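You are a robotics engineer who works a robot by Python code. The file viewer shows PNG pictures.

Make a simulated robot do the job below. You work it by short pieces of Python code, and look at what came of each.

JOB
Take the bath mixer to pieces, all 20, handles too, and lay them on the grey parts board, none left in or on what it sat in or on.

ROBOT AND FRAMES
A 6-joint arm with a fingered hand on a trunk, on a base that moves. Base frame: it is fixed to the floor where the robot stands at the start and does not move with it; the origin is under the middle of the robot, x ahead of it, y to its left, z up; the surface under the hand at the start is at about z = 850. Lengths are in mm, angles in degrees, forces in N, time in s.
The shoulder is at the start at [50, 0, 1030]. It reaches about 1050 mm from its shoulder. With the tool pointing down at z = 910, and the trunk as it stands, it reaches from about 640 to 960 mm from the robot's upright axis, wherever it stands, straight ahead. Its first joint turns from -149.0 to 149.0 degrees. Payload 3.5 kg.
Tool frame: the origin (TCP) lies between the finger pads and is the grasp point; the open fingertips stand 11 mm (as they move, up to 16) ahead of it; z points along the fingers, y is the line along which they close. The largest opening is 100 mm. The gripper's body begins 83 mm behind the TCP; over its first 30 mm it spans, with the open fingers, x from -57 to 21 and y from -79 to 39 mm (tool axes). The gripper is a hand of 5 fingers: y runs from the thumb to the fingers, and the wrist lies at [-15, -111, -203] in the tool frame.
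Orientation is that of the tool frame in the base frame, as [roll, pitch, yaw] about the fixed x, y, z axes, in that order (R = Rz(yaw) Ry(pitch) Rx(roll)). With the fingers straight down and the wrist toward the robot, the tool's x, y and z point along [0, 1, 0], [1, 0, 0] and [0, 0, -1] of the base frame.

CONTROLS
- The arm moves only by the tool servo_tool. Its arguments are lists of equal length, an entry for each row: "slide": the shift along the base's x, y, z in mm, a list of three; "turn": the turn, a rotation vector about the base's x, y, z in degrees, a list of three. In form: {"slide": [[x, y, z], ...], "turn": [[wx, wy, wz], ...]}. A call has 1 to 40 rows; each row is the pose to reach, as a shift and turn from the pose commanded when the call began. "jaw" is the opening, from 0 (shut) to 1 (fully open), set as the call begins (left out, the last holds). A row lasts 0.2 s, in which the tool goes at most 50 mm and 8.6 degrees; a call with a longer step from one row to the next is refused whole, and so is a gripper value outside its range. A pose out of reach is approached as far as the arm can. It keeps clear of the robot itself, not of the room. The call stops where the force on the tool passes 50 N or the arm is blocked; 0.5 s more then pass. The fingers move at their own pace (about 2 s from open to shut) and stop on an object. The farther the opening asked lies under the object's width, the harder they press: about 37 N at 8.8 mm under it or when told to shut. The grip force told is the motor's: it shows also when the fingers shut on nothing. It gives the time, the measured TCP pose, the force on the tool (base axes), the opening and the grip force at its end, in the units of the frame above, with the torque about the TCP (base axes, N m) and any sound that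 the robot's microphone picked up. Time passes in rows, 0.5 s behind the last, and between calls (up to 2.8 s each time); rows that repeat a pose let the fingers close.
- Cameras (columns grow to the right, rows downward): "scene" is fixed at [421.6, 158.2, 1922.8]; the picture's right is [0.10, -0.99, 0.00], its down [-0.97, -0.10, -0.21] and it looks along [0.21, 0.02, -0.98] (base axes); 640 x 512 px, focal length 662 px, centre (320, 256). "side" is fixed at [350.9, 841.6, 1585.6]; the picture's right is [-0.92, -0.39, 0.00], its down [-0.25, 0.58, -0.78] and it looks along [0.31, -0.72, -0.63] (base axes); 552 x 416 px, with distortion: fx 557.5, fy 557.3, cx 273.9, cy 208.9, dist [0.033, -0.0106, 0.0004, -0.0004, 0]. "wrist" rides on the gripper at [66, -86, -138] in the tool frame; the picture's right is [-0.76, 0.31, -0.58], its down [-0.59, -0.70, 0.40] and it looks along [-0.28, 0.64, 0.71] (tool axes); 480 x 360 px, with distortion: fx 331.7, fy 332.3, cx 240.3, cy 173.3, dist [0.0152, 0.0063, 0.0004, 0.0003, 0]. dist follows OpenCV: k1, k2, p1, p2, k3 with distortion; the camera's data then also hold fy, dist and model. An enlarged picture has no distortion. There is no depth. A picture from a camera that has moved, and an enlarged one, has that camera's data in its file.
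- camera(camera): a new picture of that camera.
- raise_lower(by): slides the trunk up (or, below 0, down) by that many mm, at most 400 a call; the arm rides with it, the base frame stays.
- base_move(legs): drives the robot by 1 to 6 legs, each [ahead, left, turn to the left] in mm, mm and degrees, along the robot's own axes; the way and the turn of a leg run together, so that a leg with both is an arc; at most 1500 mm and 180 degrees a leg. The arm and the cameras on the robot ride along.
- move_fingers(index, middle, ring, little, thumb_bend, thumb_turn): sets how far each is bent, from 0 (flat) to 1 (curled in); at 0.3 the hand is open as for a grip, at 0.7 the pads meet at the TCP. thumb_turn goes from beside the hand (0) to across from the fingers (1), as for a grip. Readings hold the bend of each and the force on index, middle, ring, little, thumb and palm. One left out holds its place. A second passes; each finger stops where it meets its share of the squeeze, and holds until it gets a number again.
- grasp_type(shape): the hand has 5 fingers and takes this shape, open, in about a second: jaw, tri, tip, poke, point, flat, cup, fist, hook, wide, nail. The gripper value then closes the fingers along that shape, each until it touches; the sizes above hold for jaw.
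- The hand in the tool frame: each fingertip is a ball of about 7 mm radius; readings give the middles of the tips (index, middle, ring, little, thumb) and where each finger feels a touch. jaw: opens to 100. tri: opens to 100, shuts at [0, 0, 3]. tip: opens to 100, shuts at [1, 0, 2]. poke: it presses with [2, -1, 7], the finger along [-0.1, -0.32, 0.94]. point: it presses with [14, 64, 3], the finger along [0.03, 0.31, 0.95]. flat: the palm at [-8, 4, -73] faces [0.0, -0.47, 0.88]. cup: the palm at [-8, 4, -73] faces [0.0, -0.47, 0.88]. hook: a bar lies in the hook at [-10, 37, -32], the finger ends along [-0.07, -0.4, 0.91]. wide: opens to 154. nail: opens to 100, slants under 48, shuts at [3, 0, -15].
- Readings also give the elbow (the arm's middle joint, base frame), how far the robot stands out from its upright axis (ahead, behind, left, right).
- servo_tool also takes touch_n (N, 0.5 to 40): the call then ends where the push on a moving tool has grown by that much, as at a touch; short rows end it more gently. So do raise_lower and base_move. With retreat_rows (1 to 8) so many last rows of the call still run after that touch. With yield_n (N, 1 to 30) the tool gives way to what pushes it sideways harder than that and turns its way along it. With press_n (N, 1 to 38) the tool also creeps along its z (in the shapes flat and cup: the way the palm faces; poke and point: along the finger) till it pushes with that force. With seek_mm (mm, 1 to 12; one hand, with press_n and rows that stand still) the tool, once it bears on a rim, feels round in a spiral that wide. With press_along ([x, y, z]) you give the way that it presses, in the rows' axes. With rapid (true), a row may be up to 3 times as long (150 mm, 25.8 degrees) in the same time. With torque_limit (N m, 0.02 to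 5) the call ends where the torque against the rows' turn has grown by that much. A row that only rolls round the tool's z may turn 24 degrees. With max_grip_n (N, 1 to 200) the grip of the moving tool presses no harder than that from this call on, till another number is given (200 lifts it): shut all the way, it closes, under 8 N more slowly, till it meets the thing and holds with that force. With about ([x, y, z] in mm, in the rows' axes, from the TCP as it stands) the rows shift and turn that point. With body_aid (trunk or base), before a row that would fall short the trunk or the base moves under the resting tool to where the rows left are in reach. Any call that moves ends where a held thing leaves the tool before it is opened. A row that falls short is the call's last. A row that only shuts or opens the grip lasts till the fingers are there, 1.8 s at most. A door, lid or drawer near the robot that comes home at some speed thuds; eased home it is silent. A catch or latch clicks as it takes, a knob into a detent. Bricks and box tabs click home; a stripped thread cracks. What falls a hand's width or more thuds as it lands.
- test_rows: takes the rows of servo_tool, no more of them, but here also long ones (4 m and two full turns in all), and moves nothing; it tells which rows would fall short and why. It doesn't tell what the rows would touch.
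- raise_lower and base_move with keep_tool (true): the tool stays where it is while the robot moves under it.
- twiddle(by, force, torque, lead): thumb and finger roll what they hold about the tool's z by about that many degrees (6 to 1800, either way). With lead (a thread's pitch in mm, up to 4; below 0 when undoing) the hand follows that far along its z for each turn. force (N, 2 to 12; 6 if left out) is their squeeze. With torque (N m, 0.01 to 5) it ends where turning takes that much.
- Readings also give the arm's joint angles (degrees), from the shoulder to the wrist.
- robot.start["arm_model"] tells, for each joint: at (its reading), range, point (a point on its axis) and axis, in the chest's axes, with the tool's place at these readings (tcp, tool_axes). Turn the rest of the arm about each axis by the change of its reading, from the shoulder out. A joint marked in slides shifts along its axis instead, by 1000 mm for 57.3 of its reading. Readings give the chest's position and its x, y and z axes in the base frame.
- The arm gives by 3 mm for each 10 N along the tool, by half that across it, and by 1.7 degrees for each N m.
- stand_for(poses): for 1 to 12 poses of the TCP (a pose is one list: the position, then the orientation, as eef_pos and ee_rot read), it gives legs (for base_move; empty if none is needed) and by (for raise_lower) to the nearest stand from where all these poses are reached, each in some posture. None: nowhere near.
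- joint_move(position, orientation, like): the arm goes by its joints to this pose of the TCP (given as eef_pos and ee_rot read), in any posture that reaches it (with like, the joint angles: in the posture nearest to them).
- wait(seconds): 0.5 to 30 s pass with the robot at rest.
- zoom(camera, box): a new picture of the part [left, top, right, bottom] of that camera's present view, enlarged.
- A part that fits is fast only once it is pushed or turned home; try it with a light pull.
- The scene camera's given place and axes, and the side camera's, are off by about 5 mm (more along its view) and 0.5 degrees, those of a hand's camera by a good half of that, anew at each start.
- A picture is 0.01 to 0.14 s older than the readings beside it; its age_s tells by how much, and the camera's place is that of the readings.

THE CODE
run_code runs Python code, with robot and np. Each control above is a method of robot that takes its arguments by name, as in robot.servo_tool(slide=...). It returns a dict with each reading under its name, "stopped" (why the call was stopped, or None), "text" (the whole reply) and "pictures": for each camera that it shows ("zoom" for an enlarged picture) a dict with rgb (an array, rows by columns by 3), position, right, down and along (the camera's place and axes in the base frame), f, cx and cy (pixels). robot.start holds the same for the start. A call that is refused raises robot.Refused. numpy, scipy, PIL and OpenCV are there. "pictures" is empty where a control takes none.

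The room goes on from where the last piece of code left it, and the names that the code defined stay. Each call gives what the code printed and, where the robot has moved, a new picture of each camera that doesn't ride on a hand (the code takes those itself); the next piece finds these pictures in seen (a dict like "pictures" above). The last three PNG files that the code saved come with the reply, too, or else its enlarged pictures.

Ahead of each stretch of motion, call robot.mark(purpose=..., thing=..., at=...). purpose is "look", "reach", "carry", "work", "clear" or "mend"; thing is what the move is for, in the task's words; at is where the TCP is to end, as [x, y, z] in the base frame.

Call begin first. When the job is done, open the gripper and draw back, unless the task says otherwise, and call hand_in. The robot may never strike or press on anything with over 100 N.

Request:
begin()

```text
The code runs in /workdir/runs/start0.
clock: 0.0
eef_pos: [739.9, -78.7, 1126.1]
ee_rot: [180.0, 0.1, 90.0]
contact_force: [0.1, -0.2, 0.3]
moment: [-0.04, -0.01, 0.0]
opening: 99.9
gripper_force: 0.1
shape: jaw
bend: [0.3, 0.3, 0.3, 0.3, 0.3, 0.98]
finger forces: [0.1, 0.0, 0.0, 0.0, 0.0, 0.1]
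fingertips: [[5.0, 55.2, -0.1], [-11.0, 57.0, 4.5], [-27.5, 57.8, -0.2], [-44.1, 52.7, -20.8], [0.7, -57.9, 2.6]]
joint angles: [9.3, 117.2, 0.0, 10.2, 5.6, -80.6, -8.4]
elbow: [539.7, -77.7, 1284.2]
trunk travel left (down, up): [-525.0, 185.0]
robot x, y, heading: [-1.2, 0.5, 0.2]
stands out: [810.0, 310.0, 310.0, 310.0]
chest position: [1.0, 0.2, 1030.9]
chest axes: [[1.0, 0.0, -0.0008], [0.0, 1.0, -0.0004], [0.0008, 0.0004, 1.0]]
at 0 s; pictures: scene, side
```

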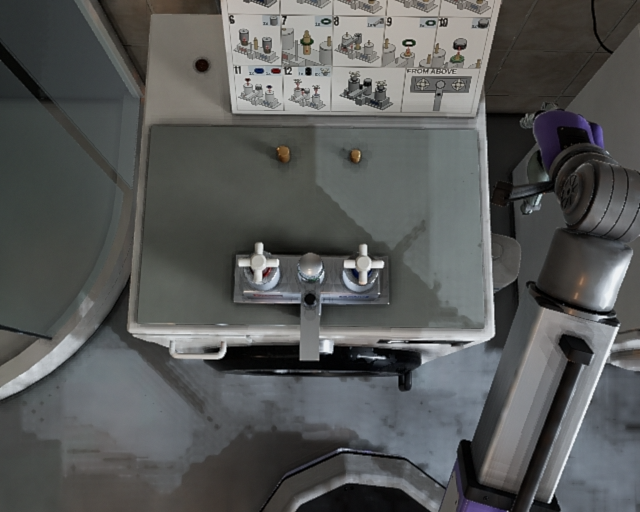

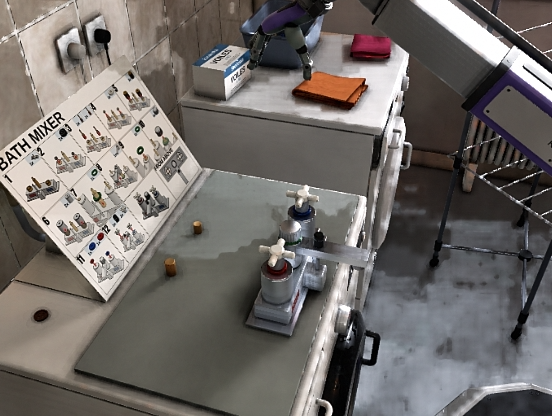

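```python
import os, json
from PIL import Image
print(robot.start.keys())
print(robot.start['text'] if 'text' in robot.start else '')
print(robot.start['arm_model'])
def sv(p,name):
    Image.fromarray(p['rgb']).save(name)
def Z(cam,box,name):
    r=robot.zoom(camera=cam,box=box)
    p=r['pictures']['zoom']
    sv(p,name)
    return p
z1=Z('scene',[215,0,495,125],'a1.png')
z2=Z('scene',[225,225,405,370],'a2.png')
z3=Z('side',[0,50,210,310],'a3.png')
print({k:(v if k!='rgb' else v.shape) for k,v in z1.items()})
```

```text
dict_keys(['stopped', 'text', 'clock', 'eef_pos', 'ee_rot', 'contact_force', 'moment', 'opening', 'gripper_force', 'shape', 'bend', 'finger forces', 'fingertips', 'joint angles', 'elbow', 'trunk travel left (down, up)', 'robot x, y, heading', 'stands out', 'chest position', 'chest axes', 'pictures', 'arm_model'])
clock: 0.0
eef_pos: [739.9, -78.7, 1126.1]
ee_rot: [180.0, 0.1, 90.0]
contact_force: [0.1, -0.2, 0.3]
moment: [-0.04, -0.01, 0.0]
opening: 99.9
gripper_force: 0.1
shape: jaw
bend: [0.3, 0.3, 0.3, 0.3, 0.3, 0.98]
finger forces: [0.1, 0.0, 0.0, 0.0, 0.0, 0.1]
fingertips: [[5.0, 55.2, -0.1], [-11.0, 57.0, 4.5], [-27.5, 57.8, -0.2], [-44.1, 52.7, -20.8], [0.7, -57.9, 2.6]]
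joint angles: [9.3, 117.2, 0.0, 10.2, 5.6, -80.6, -8.4]
elbow: [539.7, -77.7, 1284.2]
trunk travel left (down, up): [-525.0, 185.0]
robot x, y, heading: [-1.2, 0.5, 0.2]
stands out: [810.0, 310.0, 310.0, 310.0]
chest position: [1.0, 0.2, 1030.9]
chest axes: [[1.0, 0.0, -0.0008], [0.0, 1.0, -0.0004], [0.0008, 0.0004, 1.0]]
{'at': [9.27, 117.19, 0.0, 10.17, 5.64, -80.59, -8.35], 'range': [[-147.0, 147.0], [38.0, 138.0], [0.0, 0.0], [0.0, 19.0], [-164.0, 164.0], [-115.0, 115.0], [-172.0, 172.0]], 'point': [[49.3, -0.4, -129.6], [49.1, -0.5, 0.4], [365.0, -52.1, 165.1], [538.4, -80.5, 255.5], [538.4, -80.5, 255.5], [626.1, -94.9, 301.2], [665.3, -94.8, 249.4]], 'axis': [[0.0008, 0.0004, -1.0], [-0.1612, -0.9869, -0.0006], [0.0, 0.0, 0.0], [0.8775, -0.1436, 0.4576], [0.8775, -0.1436, 0.4576], [-0.116, -0.9893, -0.0879], [0.6025, 0.0003, -0.7981]], 'slides': [False, False, False, True, False, False, False], 'tcp': [737.5, -79.8, 98.4], 'tool_axes': [[0.0001, 1.0, 0.0004], [1.0, -0.0001, 0.0009], [0.0009, 0.0004, -1.0]]}
{'position': array([ 421.6,  158.2, 1922.8]), 'right': array([ 0.0996, -0.995 ,  0.    ]), 'down': array([-0.9728, -0.0973, -0.2103]), 'along': array([ 0.2093,  0.0209, -0.9776]), 'f': 1514.0, 'cx': 240.0, 'cy': 585.1, 'age_s': 0.039, 'rgb': (512, 640, 3)}
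at 0 s; pictures: a1.png, a2.png, a3.png
```

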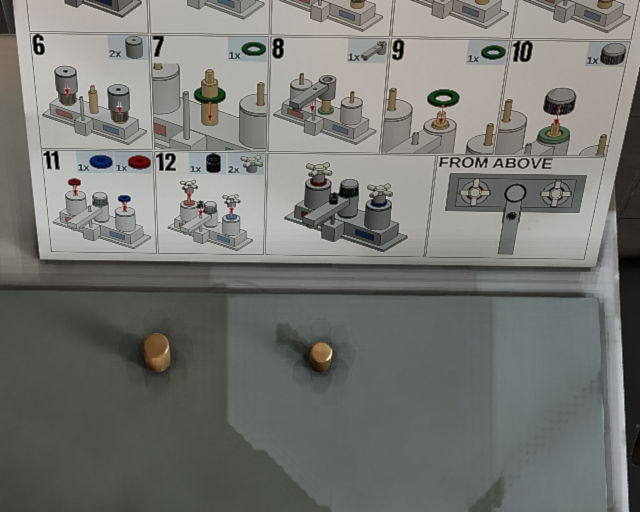

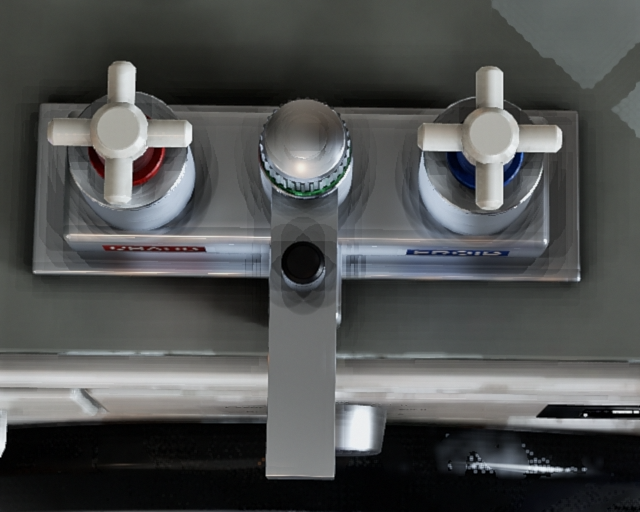

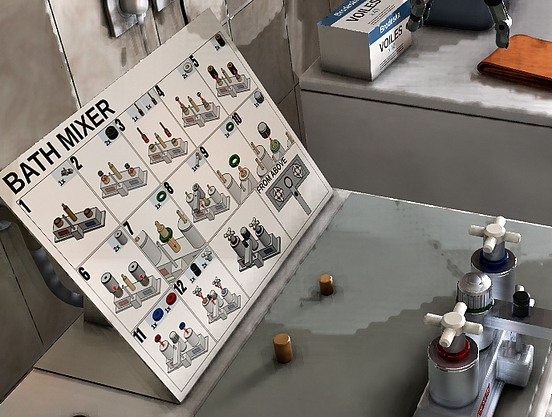

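```python
z=Z('side',[15,115,105,205],'a1.png')
z=Z('side',[70,65,160,155],'a2.png')
z=Z('side',[45,150,135,240],'a3.png')
```

```text
at 0 s; pictures: a1.png, a2.png, a3.png
```

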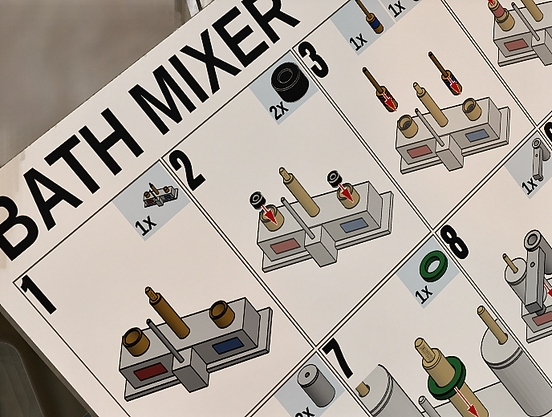

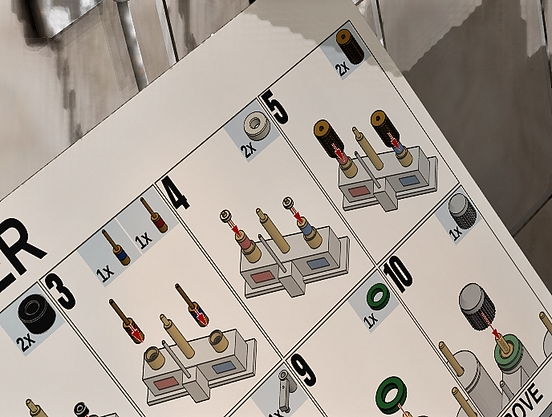

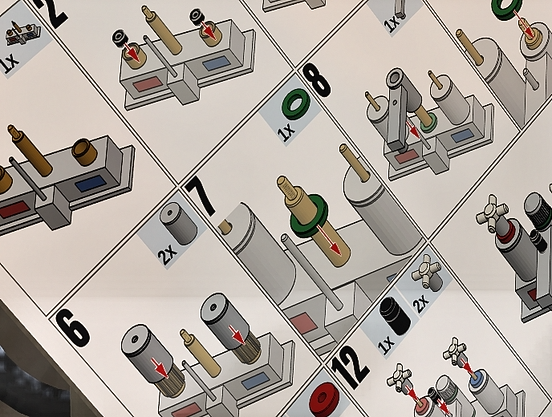

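```python
z=Z('scene',[222,0,335,70],'a1.png')
z=Z('scene',[330,0,490,70],'a2.png')
z=Z('scene',[225,55,400,120],'a3.png')
```

```text
at 0 s; pictures: a1.png, a2.png, a3.png
```

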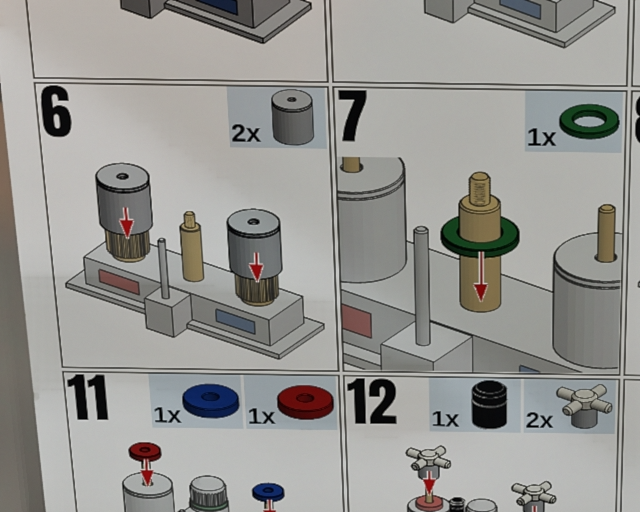

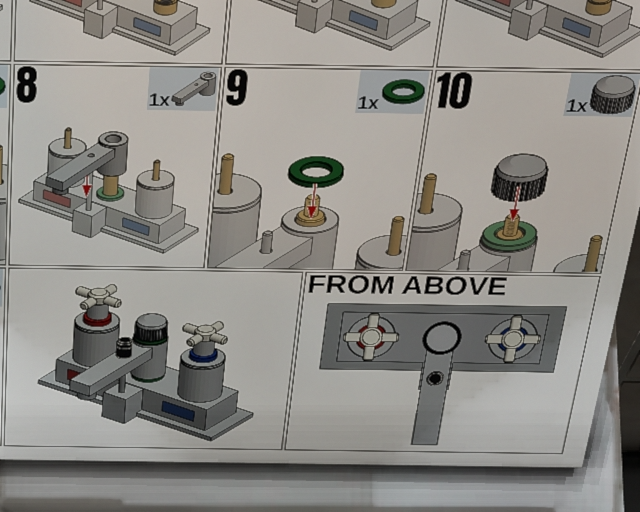

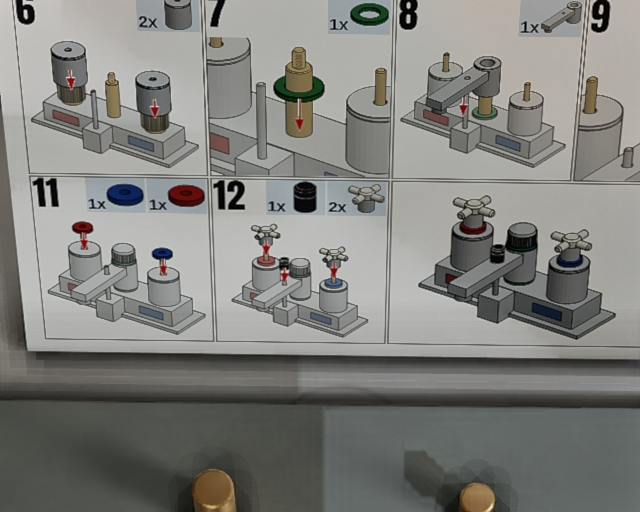

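```python
z=Z('side',[45,110,105,165],'a1.png')
z=Z('side',[70,85,130,140],'a2.png')
z=Z('side',[100,62,160,117],'a3.png')
```

```text
at 0 s; pictures: a1.png, a2.png, a3.png
```

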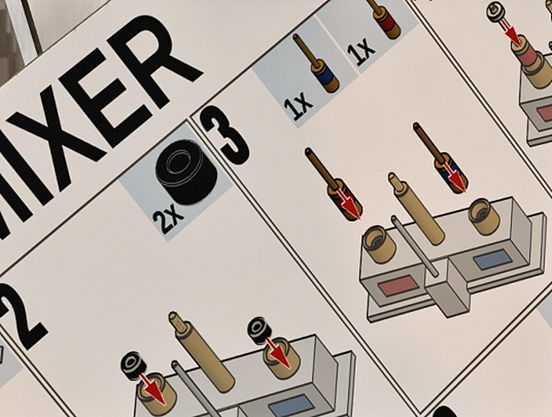

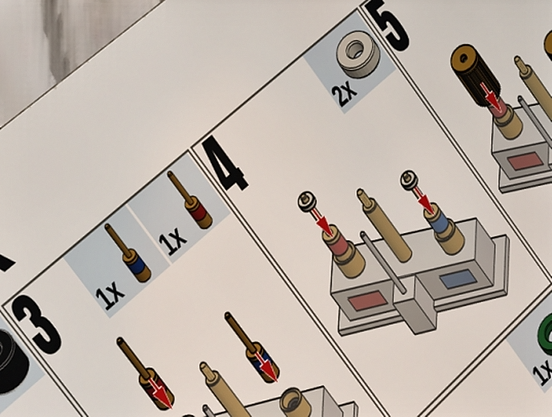

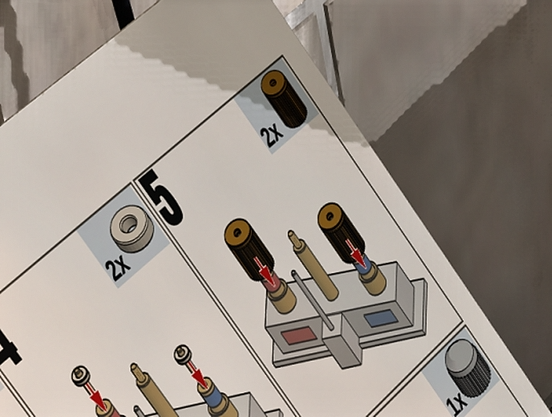

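```python
zs1=Z('side',[235,175,385,340],'a1.png')
zs2=Z('side',[140,205,230,290],'a2.png')
zc=Z('scene',[265,115,375,195],'a3.png')
```

```text
at 0 s; pictures: a1.png, a2.png, a3.png
```

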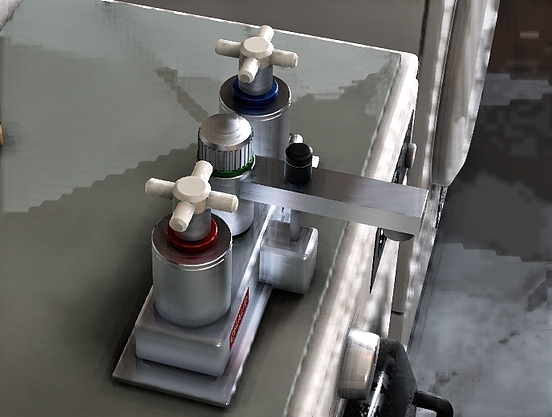

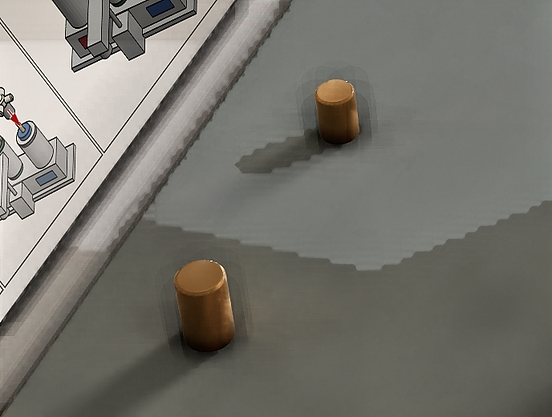

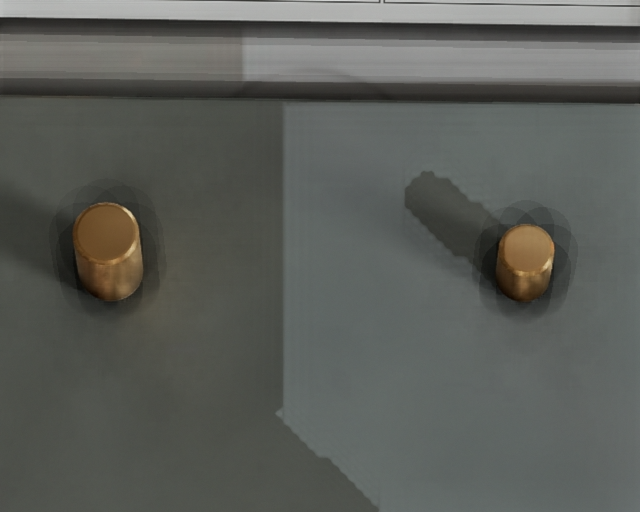

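```python
r=robot.camera(camera='wrist')
pw=r['pictures']['wrist']
print({k:(v if k!='rgb' else v.shape) for k,v in pw.items()})
Image.fromarray(pw['rgb']).resize((960,720),Image.LANCZOS).save('a1.png')
z=Z('scene',[480,90,640,230],'a2.png')
z=Z('side',[230,0,350,95],'a3.png')
print({k:(v if k!='rgb' else v.shape) for k,v in robot.start['pictures']['side'].items()})
print({k:(v if k!='rgb' else v.shape) for k,v in robot.start['pictures']['scene'].items()})
```

```text
{'position': array([ 653.8,  -13.1, 1264.3]), 'right': array([ 0.3074, -0.7569,  0.5767]), 'down': array([-0.703 , -0.5891, -0.3984]), 'along': array([ 0.6413, -0.2829, -0.7132]), 'f': 331.7, 'cx': 240.3, 'cy': 173.3, 'fy': 332.3, 'dist': array([0.0152, 0.0063, 0.0004, 0.0003, 0.    ]), 'model': 'radial', 'age_s': 0.044, 'rgb': (360, 480, 3)}
{'position': array([ 350.9,  841.6, 1585.6]), 'right': array([-0.9188, -0.3948,  0.    ]), 'down': array([-0.2472,  0.5753, -0.7797]), 'along': array([ 0.3078, -0.7163, -0.6262]), 'f': 557.5, 'cx': 273.9, 'cy': 208.9, 'fy': 557.3, 'dist': array([ 0.033 , -0.0106,  0.0004, -0.0004,  0.    ]), 'model': 'radial', 'age_s': 0.056, 'rgb': (416, 552, 3)}
{'position': array([ 421.6,  158.2, 1922.8]), 'right': array([ 0.0996, -0.995 ,  0.    ]), 'down': array([-0.9728, -0.0973, -0.2103]), 'along': array([ 0.2093,  0.0209, -0.9776]), 'f': 662.4, 'cx': 320.0, 'cy': 256.0, 'age_s': 0.039, 'rgb': (512, 640, 3)}
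at 0 s; pictures: a1.png, a2.png, a3.png
```

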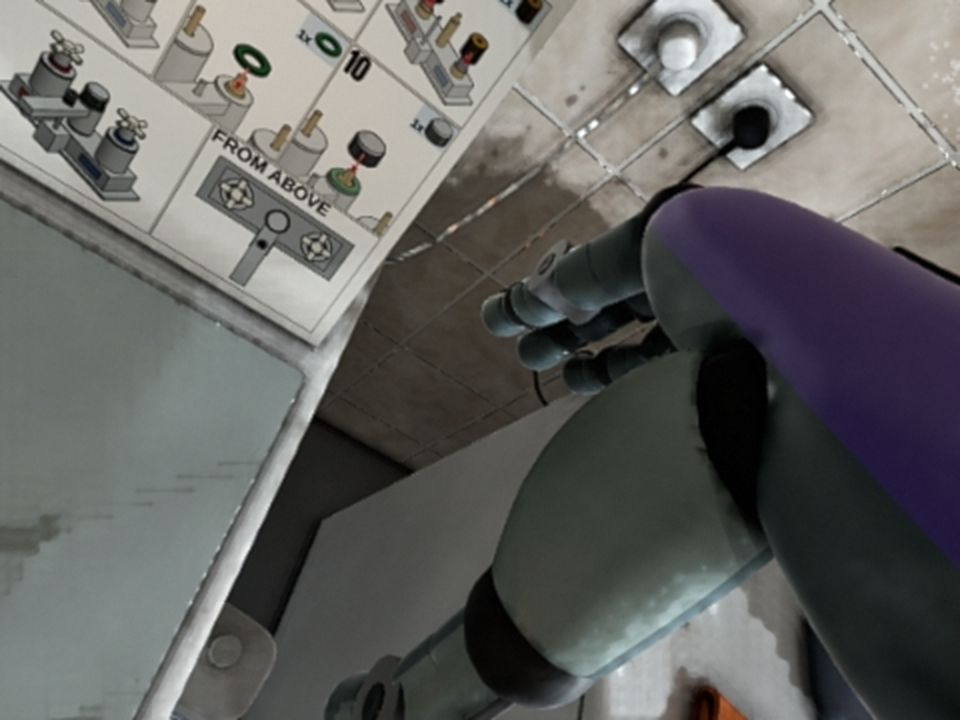

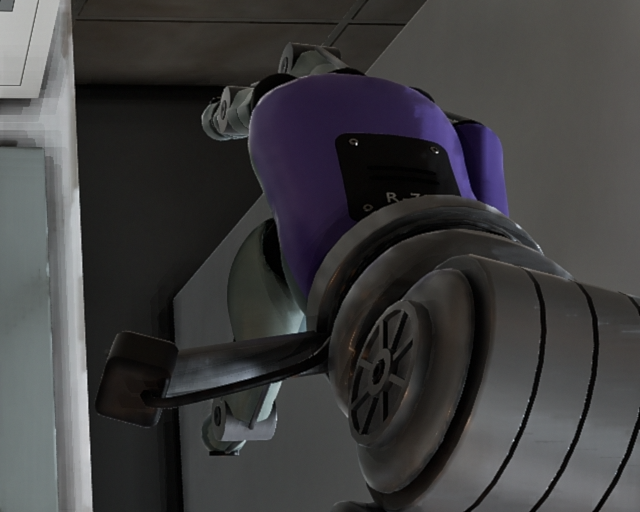

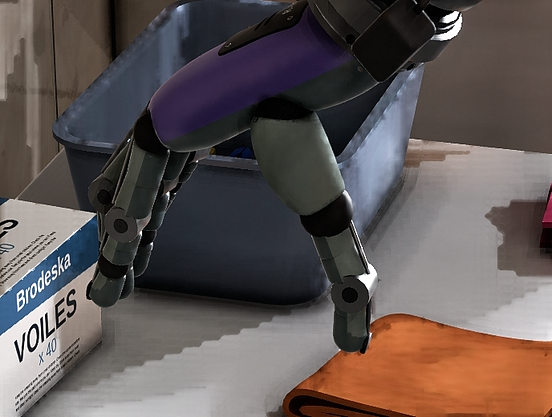

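```python
import cv2, pickle
from scipy.spatial.transform import Rotation as Rot
from scipy.optimize import least_squares
from PIL import ImageDraw
np.set_printoptions(precision=2,suppress=True,linewidth=160)
def axes(p):
    M=np.array([p['right'],p['down'],p['along']],float)
    u,s,vt=np.linalg.svd(M); return u@vt
def proj(p,X):
    X=np.atleast_2d(np.array(X,float)); c=(X-np.array(p['position']))@axes(p).T
    x=c[:,0]/c[:,2]; y=c[:,1]/c[:,2]
    d=p.get('dist')
    if d is not None:
        k1,k2,p1,p2,k3=d; r2=x*x+y*y; s=1+k1*r2+k2*r2**2+k3*r2**3
        x,y=x*s+2*p1*x*y+p2*(r2+2*x*x), y*s+p1*(r2+2*y*y)+2*p2*x*y
    o=np.stack([p['f']*x+p['cx'],p.get('fy',p['f'])*y+p['cy']],1)
    return o[0] if len(o)==1 else o
def ray(p,uv):
    x=(uv[0]-p['cx'])/p['f']; y=(uv[1]-p['cy'])/p.get('fy',p['f'])
    d=p.get('dist')
    if d is not None:
        x,y=cv2.undistortPoints(np.array([[[x,y]]],float),np.eye(3),np.array(d,float))[0,0]
    v=np.array([x,y,1.])@axes(p); return np.array(p['position'],float),v/np.linalg.norm(v)
def atz(p,uv,z):
    o,v=ray(p,uv); return o+v*(z-o[2])/v[2]
def tri(obs):
    A=np.zeros((3,3));b=np.zeros(3);R=[ray(p,uv) for p,uv in obs]
    for o,v in R:
        M=np.eye(3)-np.outer(v,v);A+=M;b+=M@o
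    X=np.linalg.solve(A,b)
    return X,[round(float(np.linalg.norm(np.cross(X-o,v))),1) for o,v in R]
def up(p,name,s=2,marks=None):
    im=Image.fromarray(p['rgb']); im=im.resize((int(im.width*s),int(im.height*s)),Image.LANCZOS)
    if marks is not None:
        d=ImageDraw.Draw(im)
        for m in np.atleast_2d(marks):
            u,v=(m+0.5)*s-0.5
            d.line([u-4,v,u+4,v],fill=(255,0,255));d.line([u,v-4,u,v+4],fill=(255,0,255))
    im.save(name)
S0={}
S0['sl']=robot.zoom(camera='scene',box=[225,230,325,310])['pictures']['zoom']
S0['sr']=robot.zoom(camera='scene',box=[295,230,395,310])['pictures']['zoom']
S0['d1']=robot.zoom(camera='side',box=[240,235,350,335])['pictures']['zoom']
S0['d2']=robot.zoom(camera='side',box=[265,180,385,275])['pictures']['zoom']
up(S0['sl'],'a1.png',1.5);up(S0['sr'],'a2.png',1.5)
a=np.concatenate([S0['d1']['rgb'],S0['d2']['rgb']],1)
Image.fromarray(a).resize((int(a.shape[1]*1.5),int(a.shape[0]*1.5)),Image.LANCZOS).save('a3.png')
for k in S0: print(k,S0[k]['f'],S0[k]['cx'],S0[k]['cy'],S0[k]['rgb'].shape)
```

```text
sl 4239.1 608.0 166.4 (512, 640, 3)
sr 4239.1 160.0 166.4 (512, 640, 3)
d1 2329.8 187.9 -109.0 (417, 552, 3)
d2 2449.3 51.8 126.8 (417, 552, 3)
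at 0 s; pictures: a1.png, a2.png, a3.png
```

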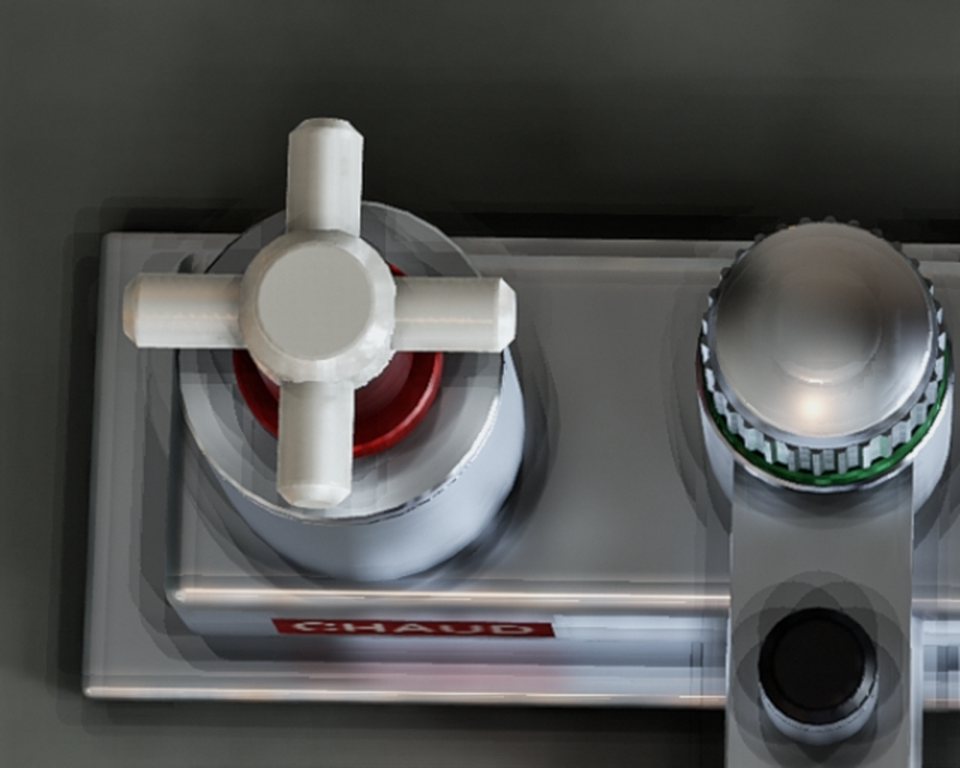

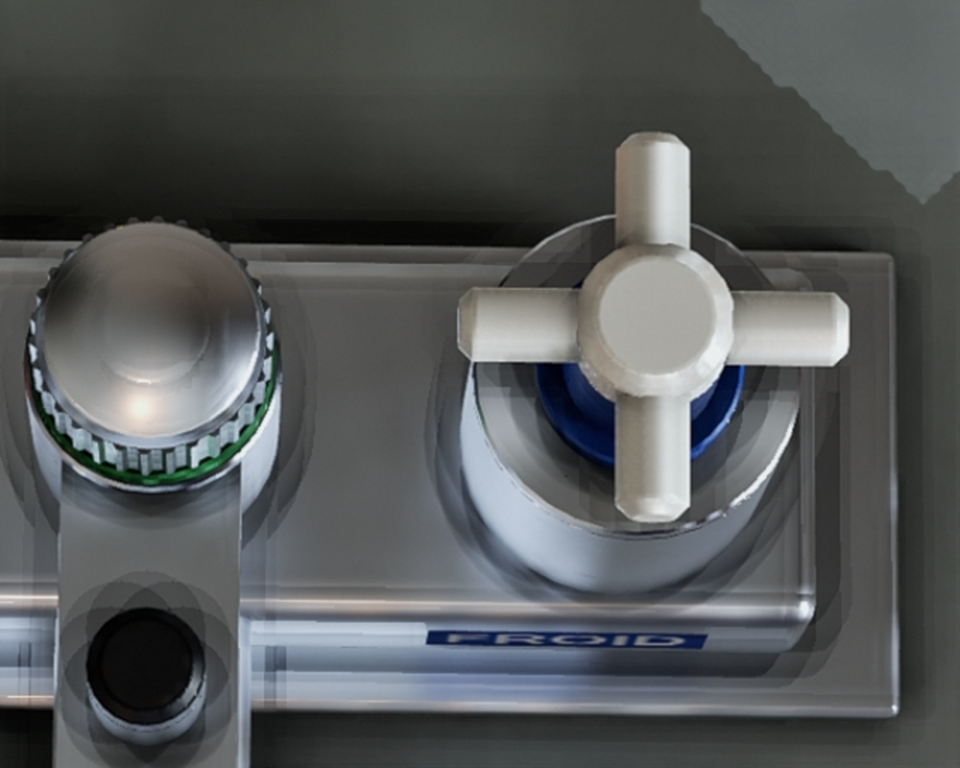

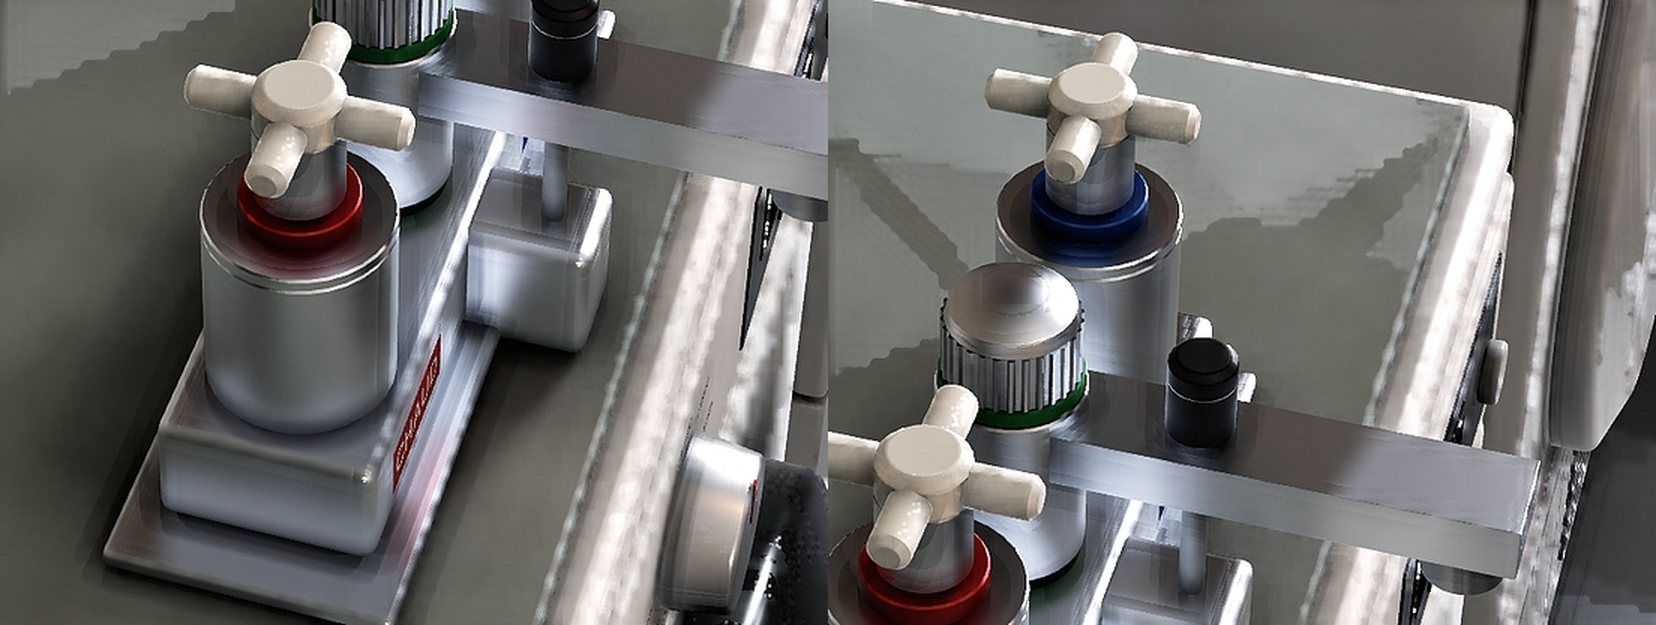

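```python
def q(u,v,s=1.5,ox=0): return np.array([(u-ox+0.5)/s-0.5,(v+0.5)/s-0.5])
print('hot handle top',tri([(S0['sl'],q(316,302)),(S0['d1'],q(302,85))]))
print('hot handle top',tri([(S0['sl'],q(316,302)),(S0['d2'],q(925,450,ox=828))]))
print('cold handle top',tri([(S0['sr'],q(655,315)),(S0['d2'],q(1094,86,ox=828))]))
print('knob top',tri([(S0['sr'],q(145,660)),(S0['d2'],q(1204,354,ox=828))]))
print('cap top',tri([(S0['sr'],q(152,325)),(S0['d2'],q(1012,297,ox=828))]))
print('plate corner far left',tri([(S0['sl'],q(105,235)),(S0['d1'],q(105,553))]))
print('hot arm end +y',tri([(S0['sl'],q(126,311)),(S0['d1'],q(264,180))]))
print('shroud top',tri([(S0['sl'],q(343,360)),(S0['d1'],q(300,213))]))
print('brass1',tri([(zc,(106,232)),(zs2,(201,276))]))
print('brass2',tri([(zc,(527,247)),(zs2,(335,92))]))
sc=robot.start['pictures']['scene']; sd=robot.start['pictures']['side']
print('board far left',tri([(sc,(150,125)),(sd,(75,370))]))
print('board far right',tri([(sc,(478,130)),(sd,(213,170))]))
print('board near right',tri([(sc,(483,328)),(sd,(359,196))]))
print('index',tri([(z,(104,290))]*1+[(pw,(250,157))]))
```

```text
hot handle top (array([ 597.83,  263.74, 1004.52]), [3.8, 3.8])
hot handle top (array([ 598.03,  263.76, 1004.81]), [3.5, 3.5])
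cold handle top (array([ 612.01,  115.5 , 1003.2 ]), [2.7, 2.7])
knob top (array([555.72, 185.63, 985.76]), [3.0, 3.0])
cap top (array([605.37, 189.55, 990.72]), [3.0, 3.0])
plate corner far left (array([631.42, 315.94, 871.12]), [4.3, 4.3])
hot arm end +y (array([595.17, 292.34, 998.79]), [3.4, 3.4])
shroud top (array([598.03, 263.69, 960.39]), [3.6, 3.6])
brass1 (array([808.32, 257.01, 891.5 ]), [4.3, 4.3])
brass2 (array([819.98, 138.09, 882.18]), [3.6, 3.6])
board far left (array([840.62, 490.64, 859.31]), [8.0, 8.0])
board far right (array([894.59, -66.97, 857.62]), [1.8, 1.8])
board near right (array([555.78, -88.83, 869.23]), [0.7, 0.7])
index (array([ 790.48,  -68.47, 1127.87]), [1.0, 1.0])
at 0 s; pictures: none, as the robot has not moved
```

```python
def big(cam,box,name,s=2):
    p=robot.zoom(camera=cam,box=box)['pictures']['zoom']; up(p,name,s); return p
p=big('side',[82,122,112,152],'a1.png')
p=big('side',[100,105,130,135],'a2.png')
p=big('side',[52,140,92,178],'a3.png')
```

```text
at 0 s; pictures: a1.png, a2.png, a3.png
```

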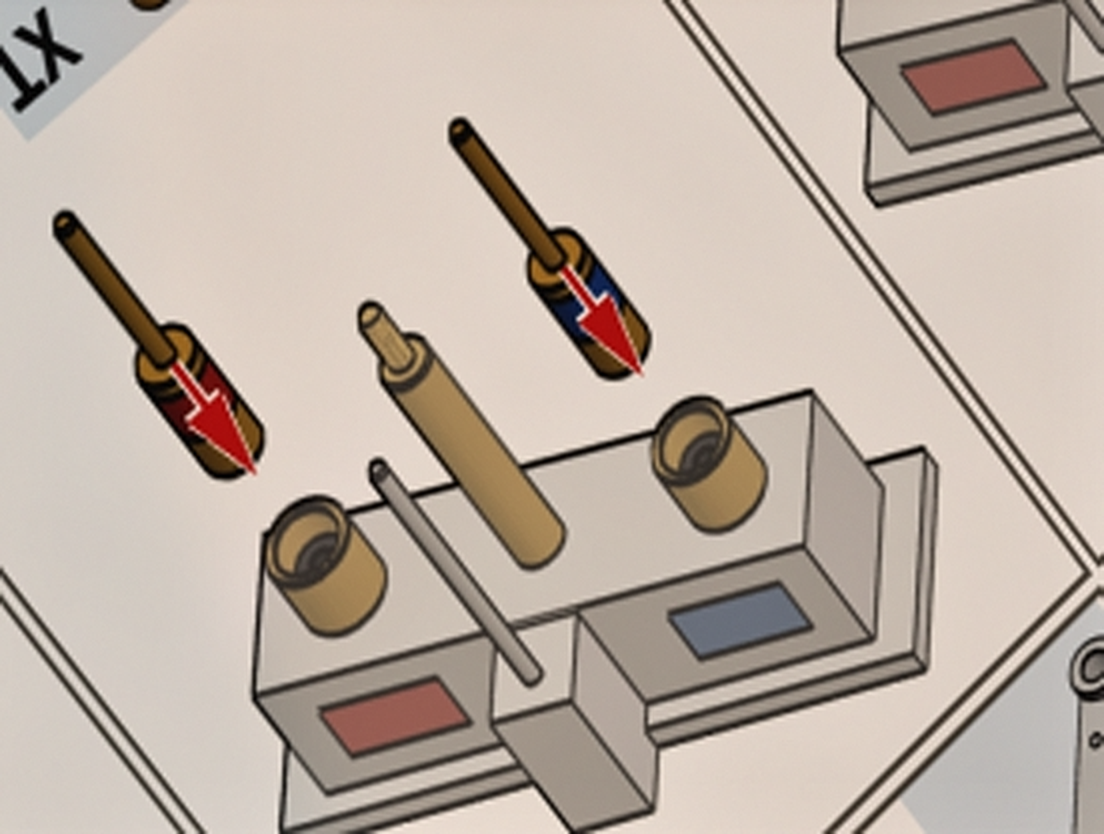

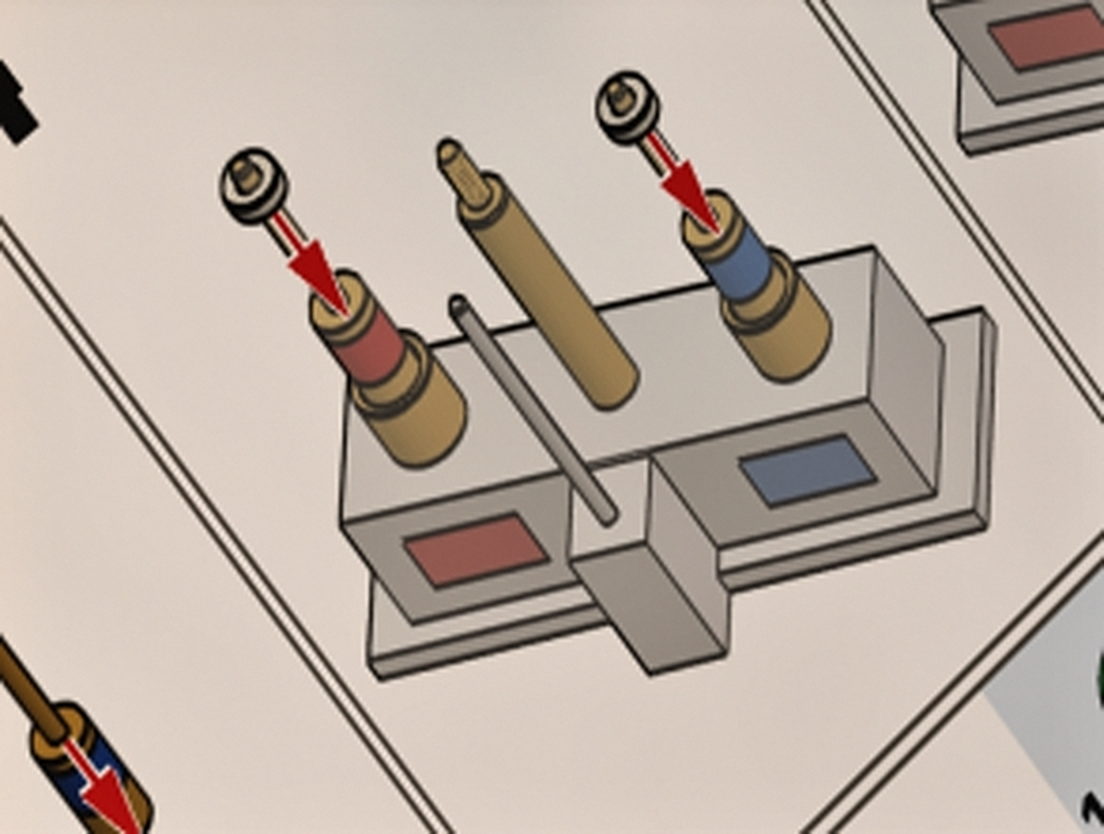

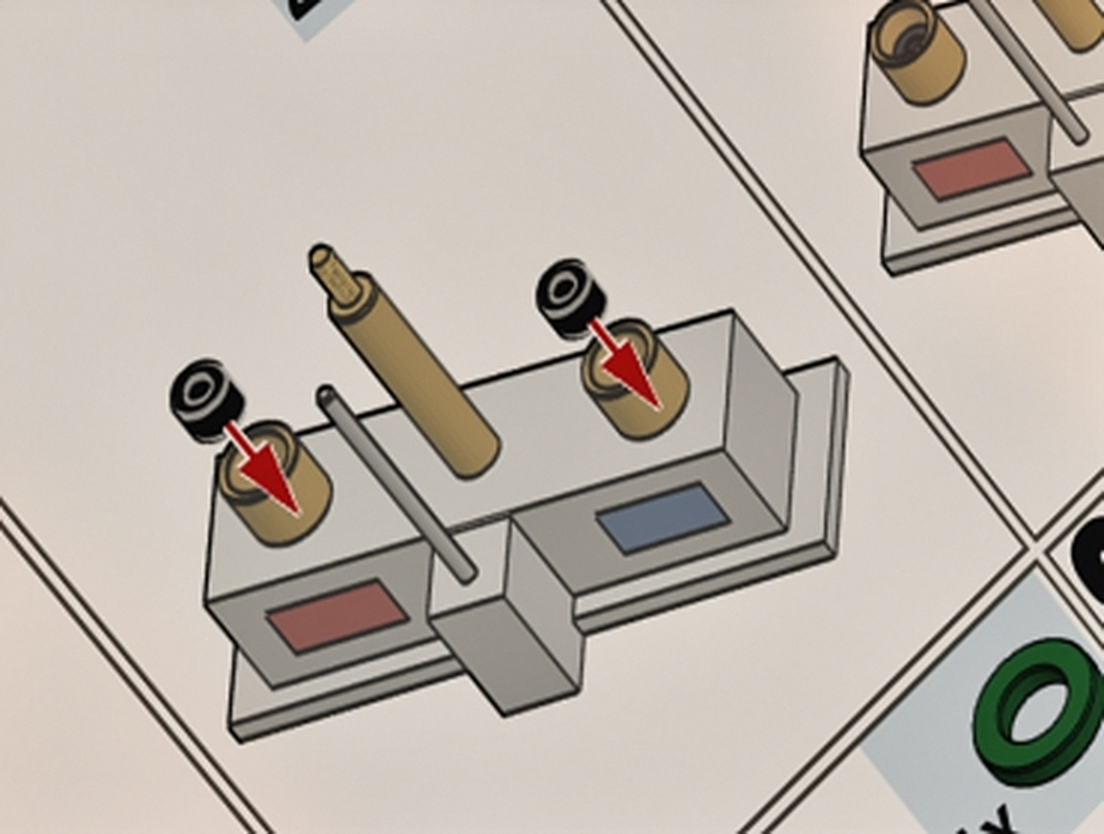

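```python
W=[]   # wrist pictures with the pose they were taken from
def Rh(h): return Rot.from_euler('xyz',[180,0,90+h],degrees=True)
class St: pass
st=St(); st.last=robot.start
st.p=np.array(robot.start['eef_pos'],float); st.R=Rot.from_euler('xyz',robot.start['ee_rot'],degrees=True)
def meas(r=None):
    r=r or st.last
    return np.array(r['eef_pos'],float),Rot.from_euler('xyz',r['ee_rot'],degrees=True)
def show(r,tips=True):
    print('t',r['clock'],'pos',r['eef_pos'],'rot',r['ee_rot'],'F',r['contact_force'],'M',r['moment'],'open',r['opening'],'grip',r['gripper_force'],'stop',r['stopped'])
    if tips: print('   ff',r['finger forces'],'tips',r['fingertips'])
    known=('clock','eef_pos','ee_rot','contact_force','moment:','opening','gripper_force','shape','bend','finger forces','fingertips','joint angles','elbow','trunk travel','robot x','stands out','chest')
    for l in r['text'].split('\n'):
        if l.strip() and not l.startswith(known): print('   |',l)
def wpic(tag,box=None):
    r=robot.camera(camera='wrist') if box is None else robot.zoom(camera='wrist',box=box)
    p=r['pictures']['wrist' if box is None else 'zoom']; p['tag']=tag; p['pose']=meas(); p['tips']=st.last['fingertips']; W.append(p); return p
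def path(wps,v=40,w=7.5,rad=30,acc=16):
    """wps: list of (pos,Rot or None); rounded corners, eased ends; gives absolute rows"""
    P=[st.p.copy()];Q=[st.R]
    for p,R in wps: P.append(np.array(p,float)); Q.append(Q[-1] if R is None else R)
    rv=[np.zeros(3)]+[(q_*Q[0].inv()).as_rotvec(degrees=True) for q_ in Q[1:]]
    k=v/w; X=np.array([np.r_[p,k*r_] for p,r_ in zip(P,rv)])
    dist=lambda a,b:max(np.linalg.norm((a-b)[:3]),np.linalg.norm((a-b)[3:]))
    pts=[X[0]]
    for i in range(1,len(X)-1):
        la,lb=dist(X[i],X[i-1]),dist(X[i],X[i+1]); ri=rad[i-1] if np.ndim(rad) else rad
        a=X[i]+(X[i-1]-X[i])*min(ri/max(la,1e-6),1 if i==1 else .5); b=X[i]+(X[i+1]-X[i])*min(ri/max(lb,1e-6),1 if i==len(X)-2 else .5)
        for t in np.linspace(0,1,12): pts.append((1-t)**2*a+2*t*(1-t)*X[i]+t*t*b)
    pts.append(X[-1]); pts=np.array(pts)
    s=np.r_[0,np.cumsum([dist(a,b) for a,b in zip(pts[1:],pts[:-1])])]; L=s[-1]
    a0,a1=(acc,acc) if np.ndim(acc)==0 else acc
    n=1
    while True:
        steps=np.array([min(v,a0*(i+.6),a1*(n-i-.4)) for i in range(n)])
        if steps.sum()>=L: break
        n+=1
    ss=np.cumsum(steps)/steps.sum()*L
    Y=np.array([np.interp(ss,s,pts[:,j]) for j in range(6)]).T
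    return [(y[:3],Rot.from_rotvec(y[3:]/k,degrees=True)*Q[0]) for y in Y]
def rel(rows):
    return dict(slide=[[round(float(x),2) for x in p-st.p] for p,R in rows],turn=[[round(float(x),3) for x in (R*st.R.inv()).as_rotvec(degrees=True)] for p,R in rows])
def run(rows,quiet=False,**kw):
    r=robot.servo_tool(**rel(rows),**kw); st.last=r
    if r['stopped'] or 'press_n' in kw or 'yield_n' in kw: st.p,st.R=meas(r)
    else: st.p,st.R=rows[-1][0].copy(),rows[-1][1]
    if not quiet: show(r)
    return r
def test(rows): print(robot.test_rows(**rel(rows))['text'])
def mark(purpose,thing,at): robot.mark(purpose=purpose,thing=thing,at=[round(float(x),1) for x in at])
wpic('start'); wpic('start',[0,0,240,180])
H=50.5
rows=path([((612,115,1075),Rh(H))])
print(len(rows)); test(rows)
test([(np.array(p,float),Rh(h)) for p,h in [((612,115,1075),H),((612,115,905),H),((598,264,905),H),((605,190,905),H),((556,186,975),H),((600,-30,866),H),((850,-30,866),H),((800,420,866),30),((560,420,866),30)]])
```

```text
9
every row is in reach
fingertips at the last pose, as now bent (base frame): [[641.0, 161.0, 1076.0], [655.0, 151.0, 1072.0], [668.0, 141.0, 1076.0], [677.0, 128.0, 1097.0], [574.0, 70.0, 1073.0]]
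would fall short: row 5, 6 (row 5: joint 3 at its end (1 is at the shoulder); short by 12.0 mm and 0.0 degrees; another posture of the arm reaches the last pose; with body_aid the robot looks for a place from which the rows are in reach)
fingertips at the last pose, as now bent (base frame): [[603.0, 452.0, 867.0], [613.0, 438.0, 863.0], [622.0, 424.0, 867.0], [626.0, 409.0, 888.0], [508.0, 390.0, 864.0]]
at 0 s; pictures: scene, side, 028_zoom.png
```

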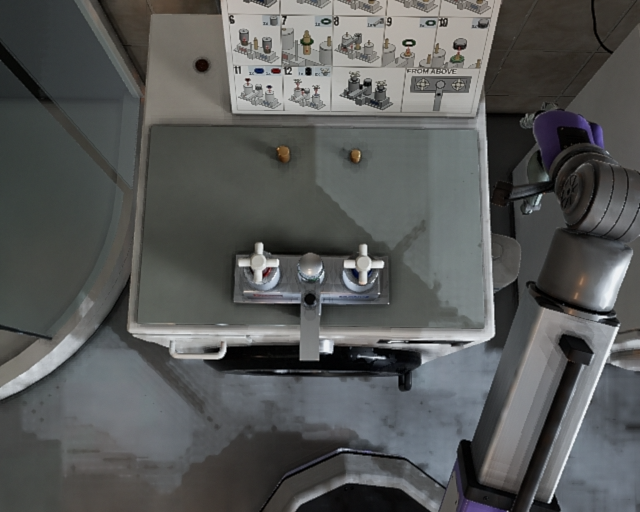

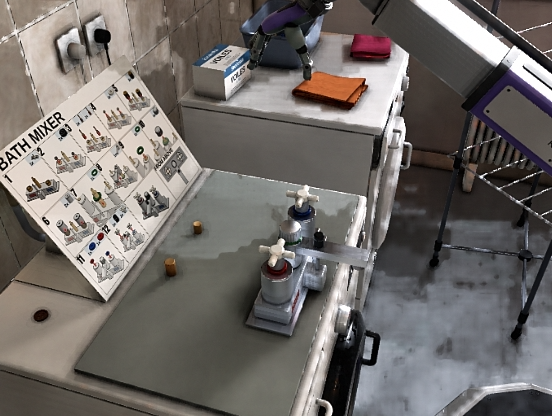

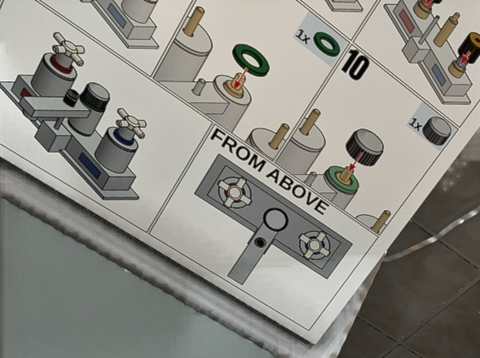

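```python
def zoom(cam,box): return robot.zoom(camera=cam,box=[float(b) for b in box])['pictures']['zoom']
REF={}
REF['sc_sheet']=zoom('scene',[320,0,500,144]); REF['sc_sheetL']=zoom('scene',[200,0,380,144])
REF['sc_mix']=zoom('scene',[225,225,405,370]); REF['sd_sheet']=zoom('side',[60,130,240,310])
REF['sc_c1']=zoom('scene',[120,100,220,180]); REF['sc_c2']=zoom('scene',[420,90,520,170]); REF['sc_c3']=zoom('scene',[420,280,520,360]); REF['sc_c4']=zoom('scene',[110,280,210,360])
REF['sd_c1']=zoom('side',[40,335,132,405]); REF['sd_c2']=zoom('side',[165,135,257,205]); REF['sd_c3']=zoom('side',[310,165,402,235])
mark('reach','cold handle',(612,115,1046))
r=robot.grasp_type(shape='tip'); st.last=r; show(r)
r=robot.raise_lower(by=-80); st.last=r; show(r)
st.p,_=meas(r)
r=run(path([((612,115,1046),Rh(H))]),jaw=0.55)
print(r['joint angles'],r['chest position'])
p=wpic('hover cold'); up(p,'a1.png',2,proj(p,[[612,115.5,1003.2],[605.4,189.5,990.7],[598,263.7,1004.6]]))
```

```text
t 0.9 pos [739.8, -78.3, 1126.3] rot [-179.9, 0.2, 90.0] F [-0.1, -0.5, 0.2] M [0.01, -0.01, -0.01] open 100.0 grip 0.1 stop None
   ff [0.1, 0.0, 0.0, 0.0, 0.1, 0.1] tips [[0.7, 54.5, -0.1], [-8.8, -11.3, -29.6], [-23.9, -15.8, -35.6], [-34.6, -14.1, -40.7], [0.7, -57.9, 2.6]]
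t 2.4 pos [739.2, -79.0, 1046.8] rot [-179.9, 0.2, 90.0] F [0.0, -0.3, -0.9] M [0.02, 0.02, 0.02] open 100.0 grip 0.0 stop None
   ff [0.0, 0.0, 0.0, 0.0, 0.1, 0.0] tips [[0.7, 54.5, -0.1], [-8.7, -12.3, -32.8], [-24.3, -16.7, -40.7], [-33.5, -16.0, -49.1], [0.7, -57.9, 2.6]]
t 5.0 pos [612.5, 114.4, 1044.5] rot [179.9, 0.1, 140.5] F [-0.5, -1.0, 0.3] M [-0.04, 0.02, -0.02] open 54.2 grip 0.0 stop None
   ff [0.0, 0.0, 0.1, 0.0, 0.0, 0.1] tips [[0.0, 34.3, 4.0], [-7.8, -12.1, -32.0], [-24.3, -16.7, -40.7], [-32.8, -15.8, -49.0], [0.7, -36.9, 2.8]]
   | joints allow a turn about the tool's z of: [120.0, -10.0]
[-2.1, 120.7, 0.0, 6.0, 26.8, -93.6, -40.0] [-0.4, 1.2, 949.2]
at 5 s; pictures: scene, side, a1.png
```

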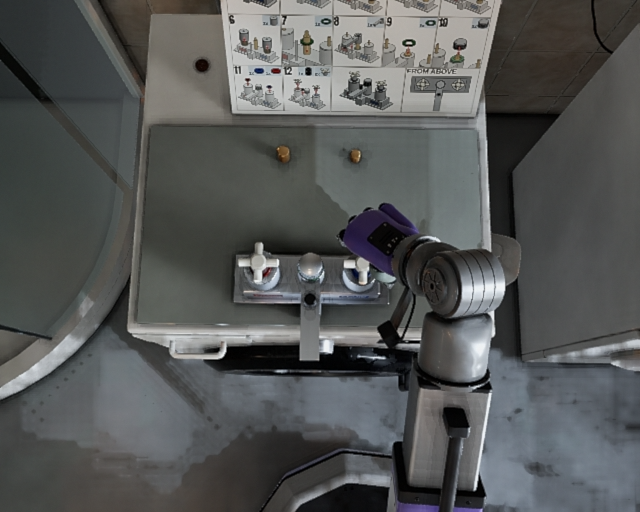

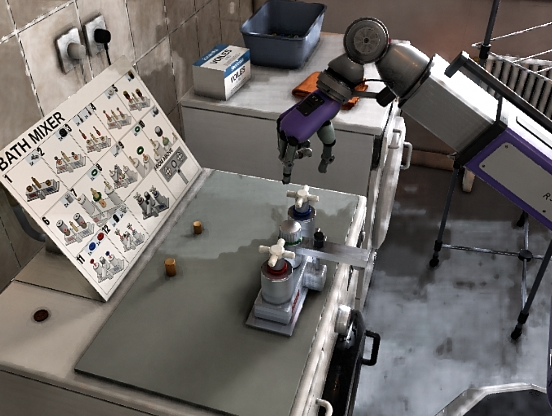

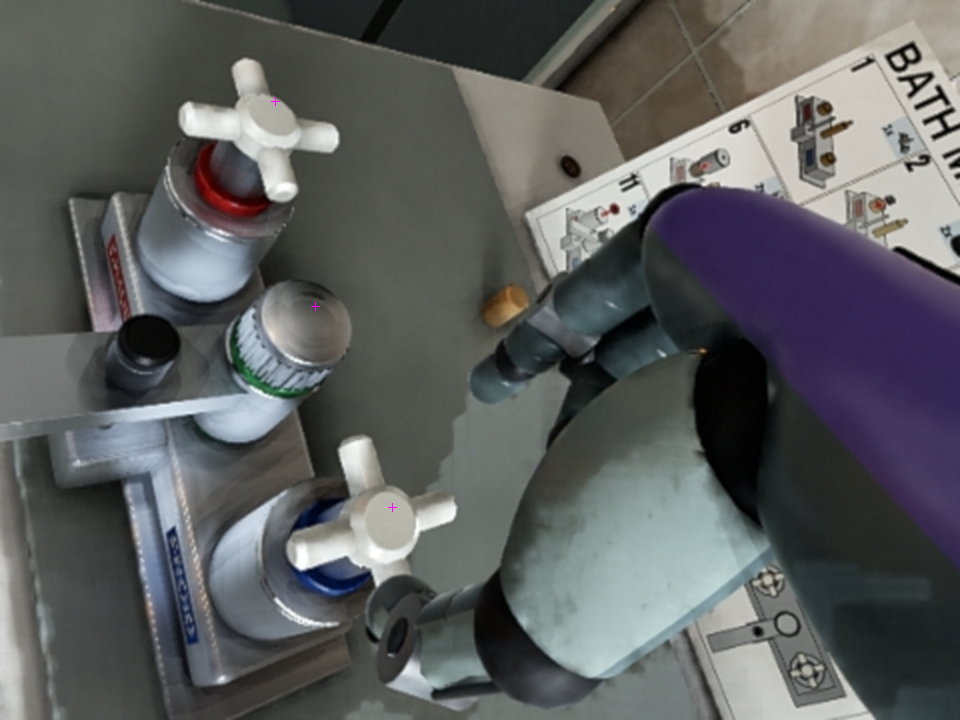

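```python
w1=wpic('h1',[130,180,270,360]); up(w1,'a1.png',2,proj(w1,[st.R.apply(t)+meas()[0] for t in (st.last['fingertips'][0],st.last['fingertips'][4])]))
w2=wpic('h1',[30,20,270,200]); up(w2,'a2.png',2)
d3=zoom('side',[262,130,354,215]); 
def tipsw(r=None):
    r=r or st.last; p,R=meas(r); return np.array([R.apply(r['fingertips'][i])+p for i in (0,4)])
up(d3,'a3.png',2,proj(d3,tipsw()))
T1=tipsw(); print(T1, w1['position'], meas()[1].inv().apply(w1['position']-meas()[0]))
```

```text
[[ 634.33  140.87 1040.56]
 [ 588.5    86.37 1041.63]] [ 506.1   90.2 1181.7] [  66.47  -86.11 -137.47]
at 5 s; pictures: a1.png, a2.png, a3.png
```

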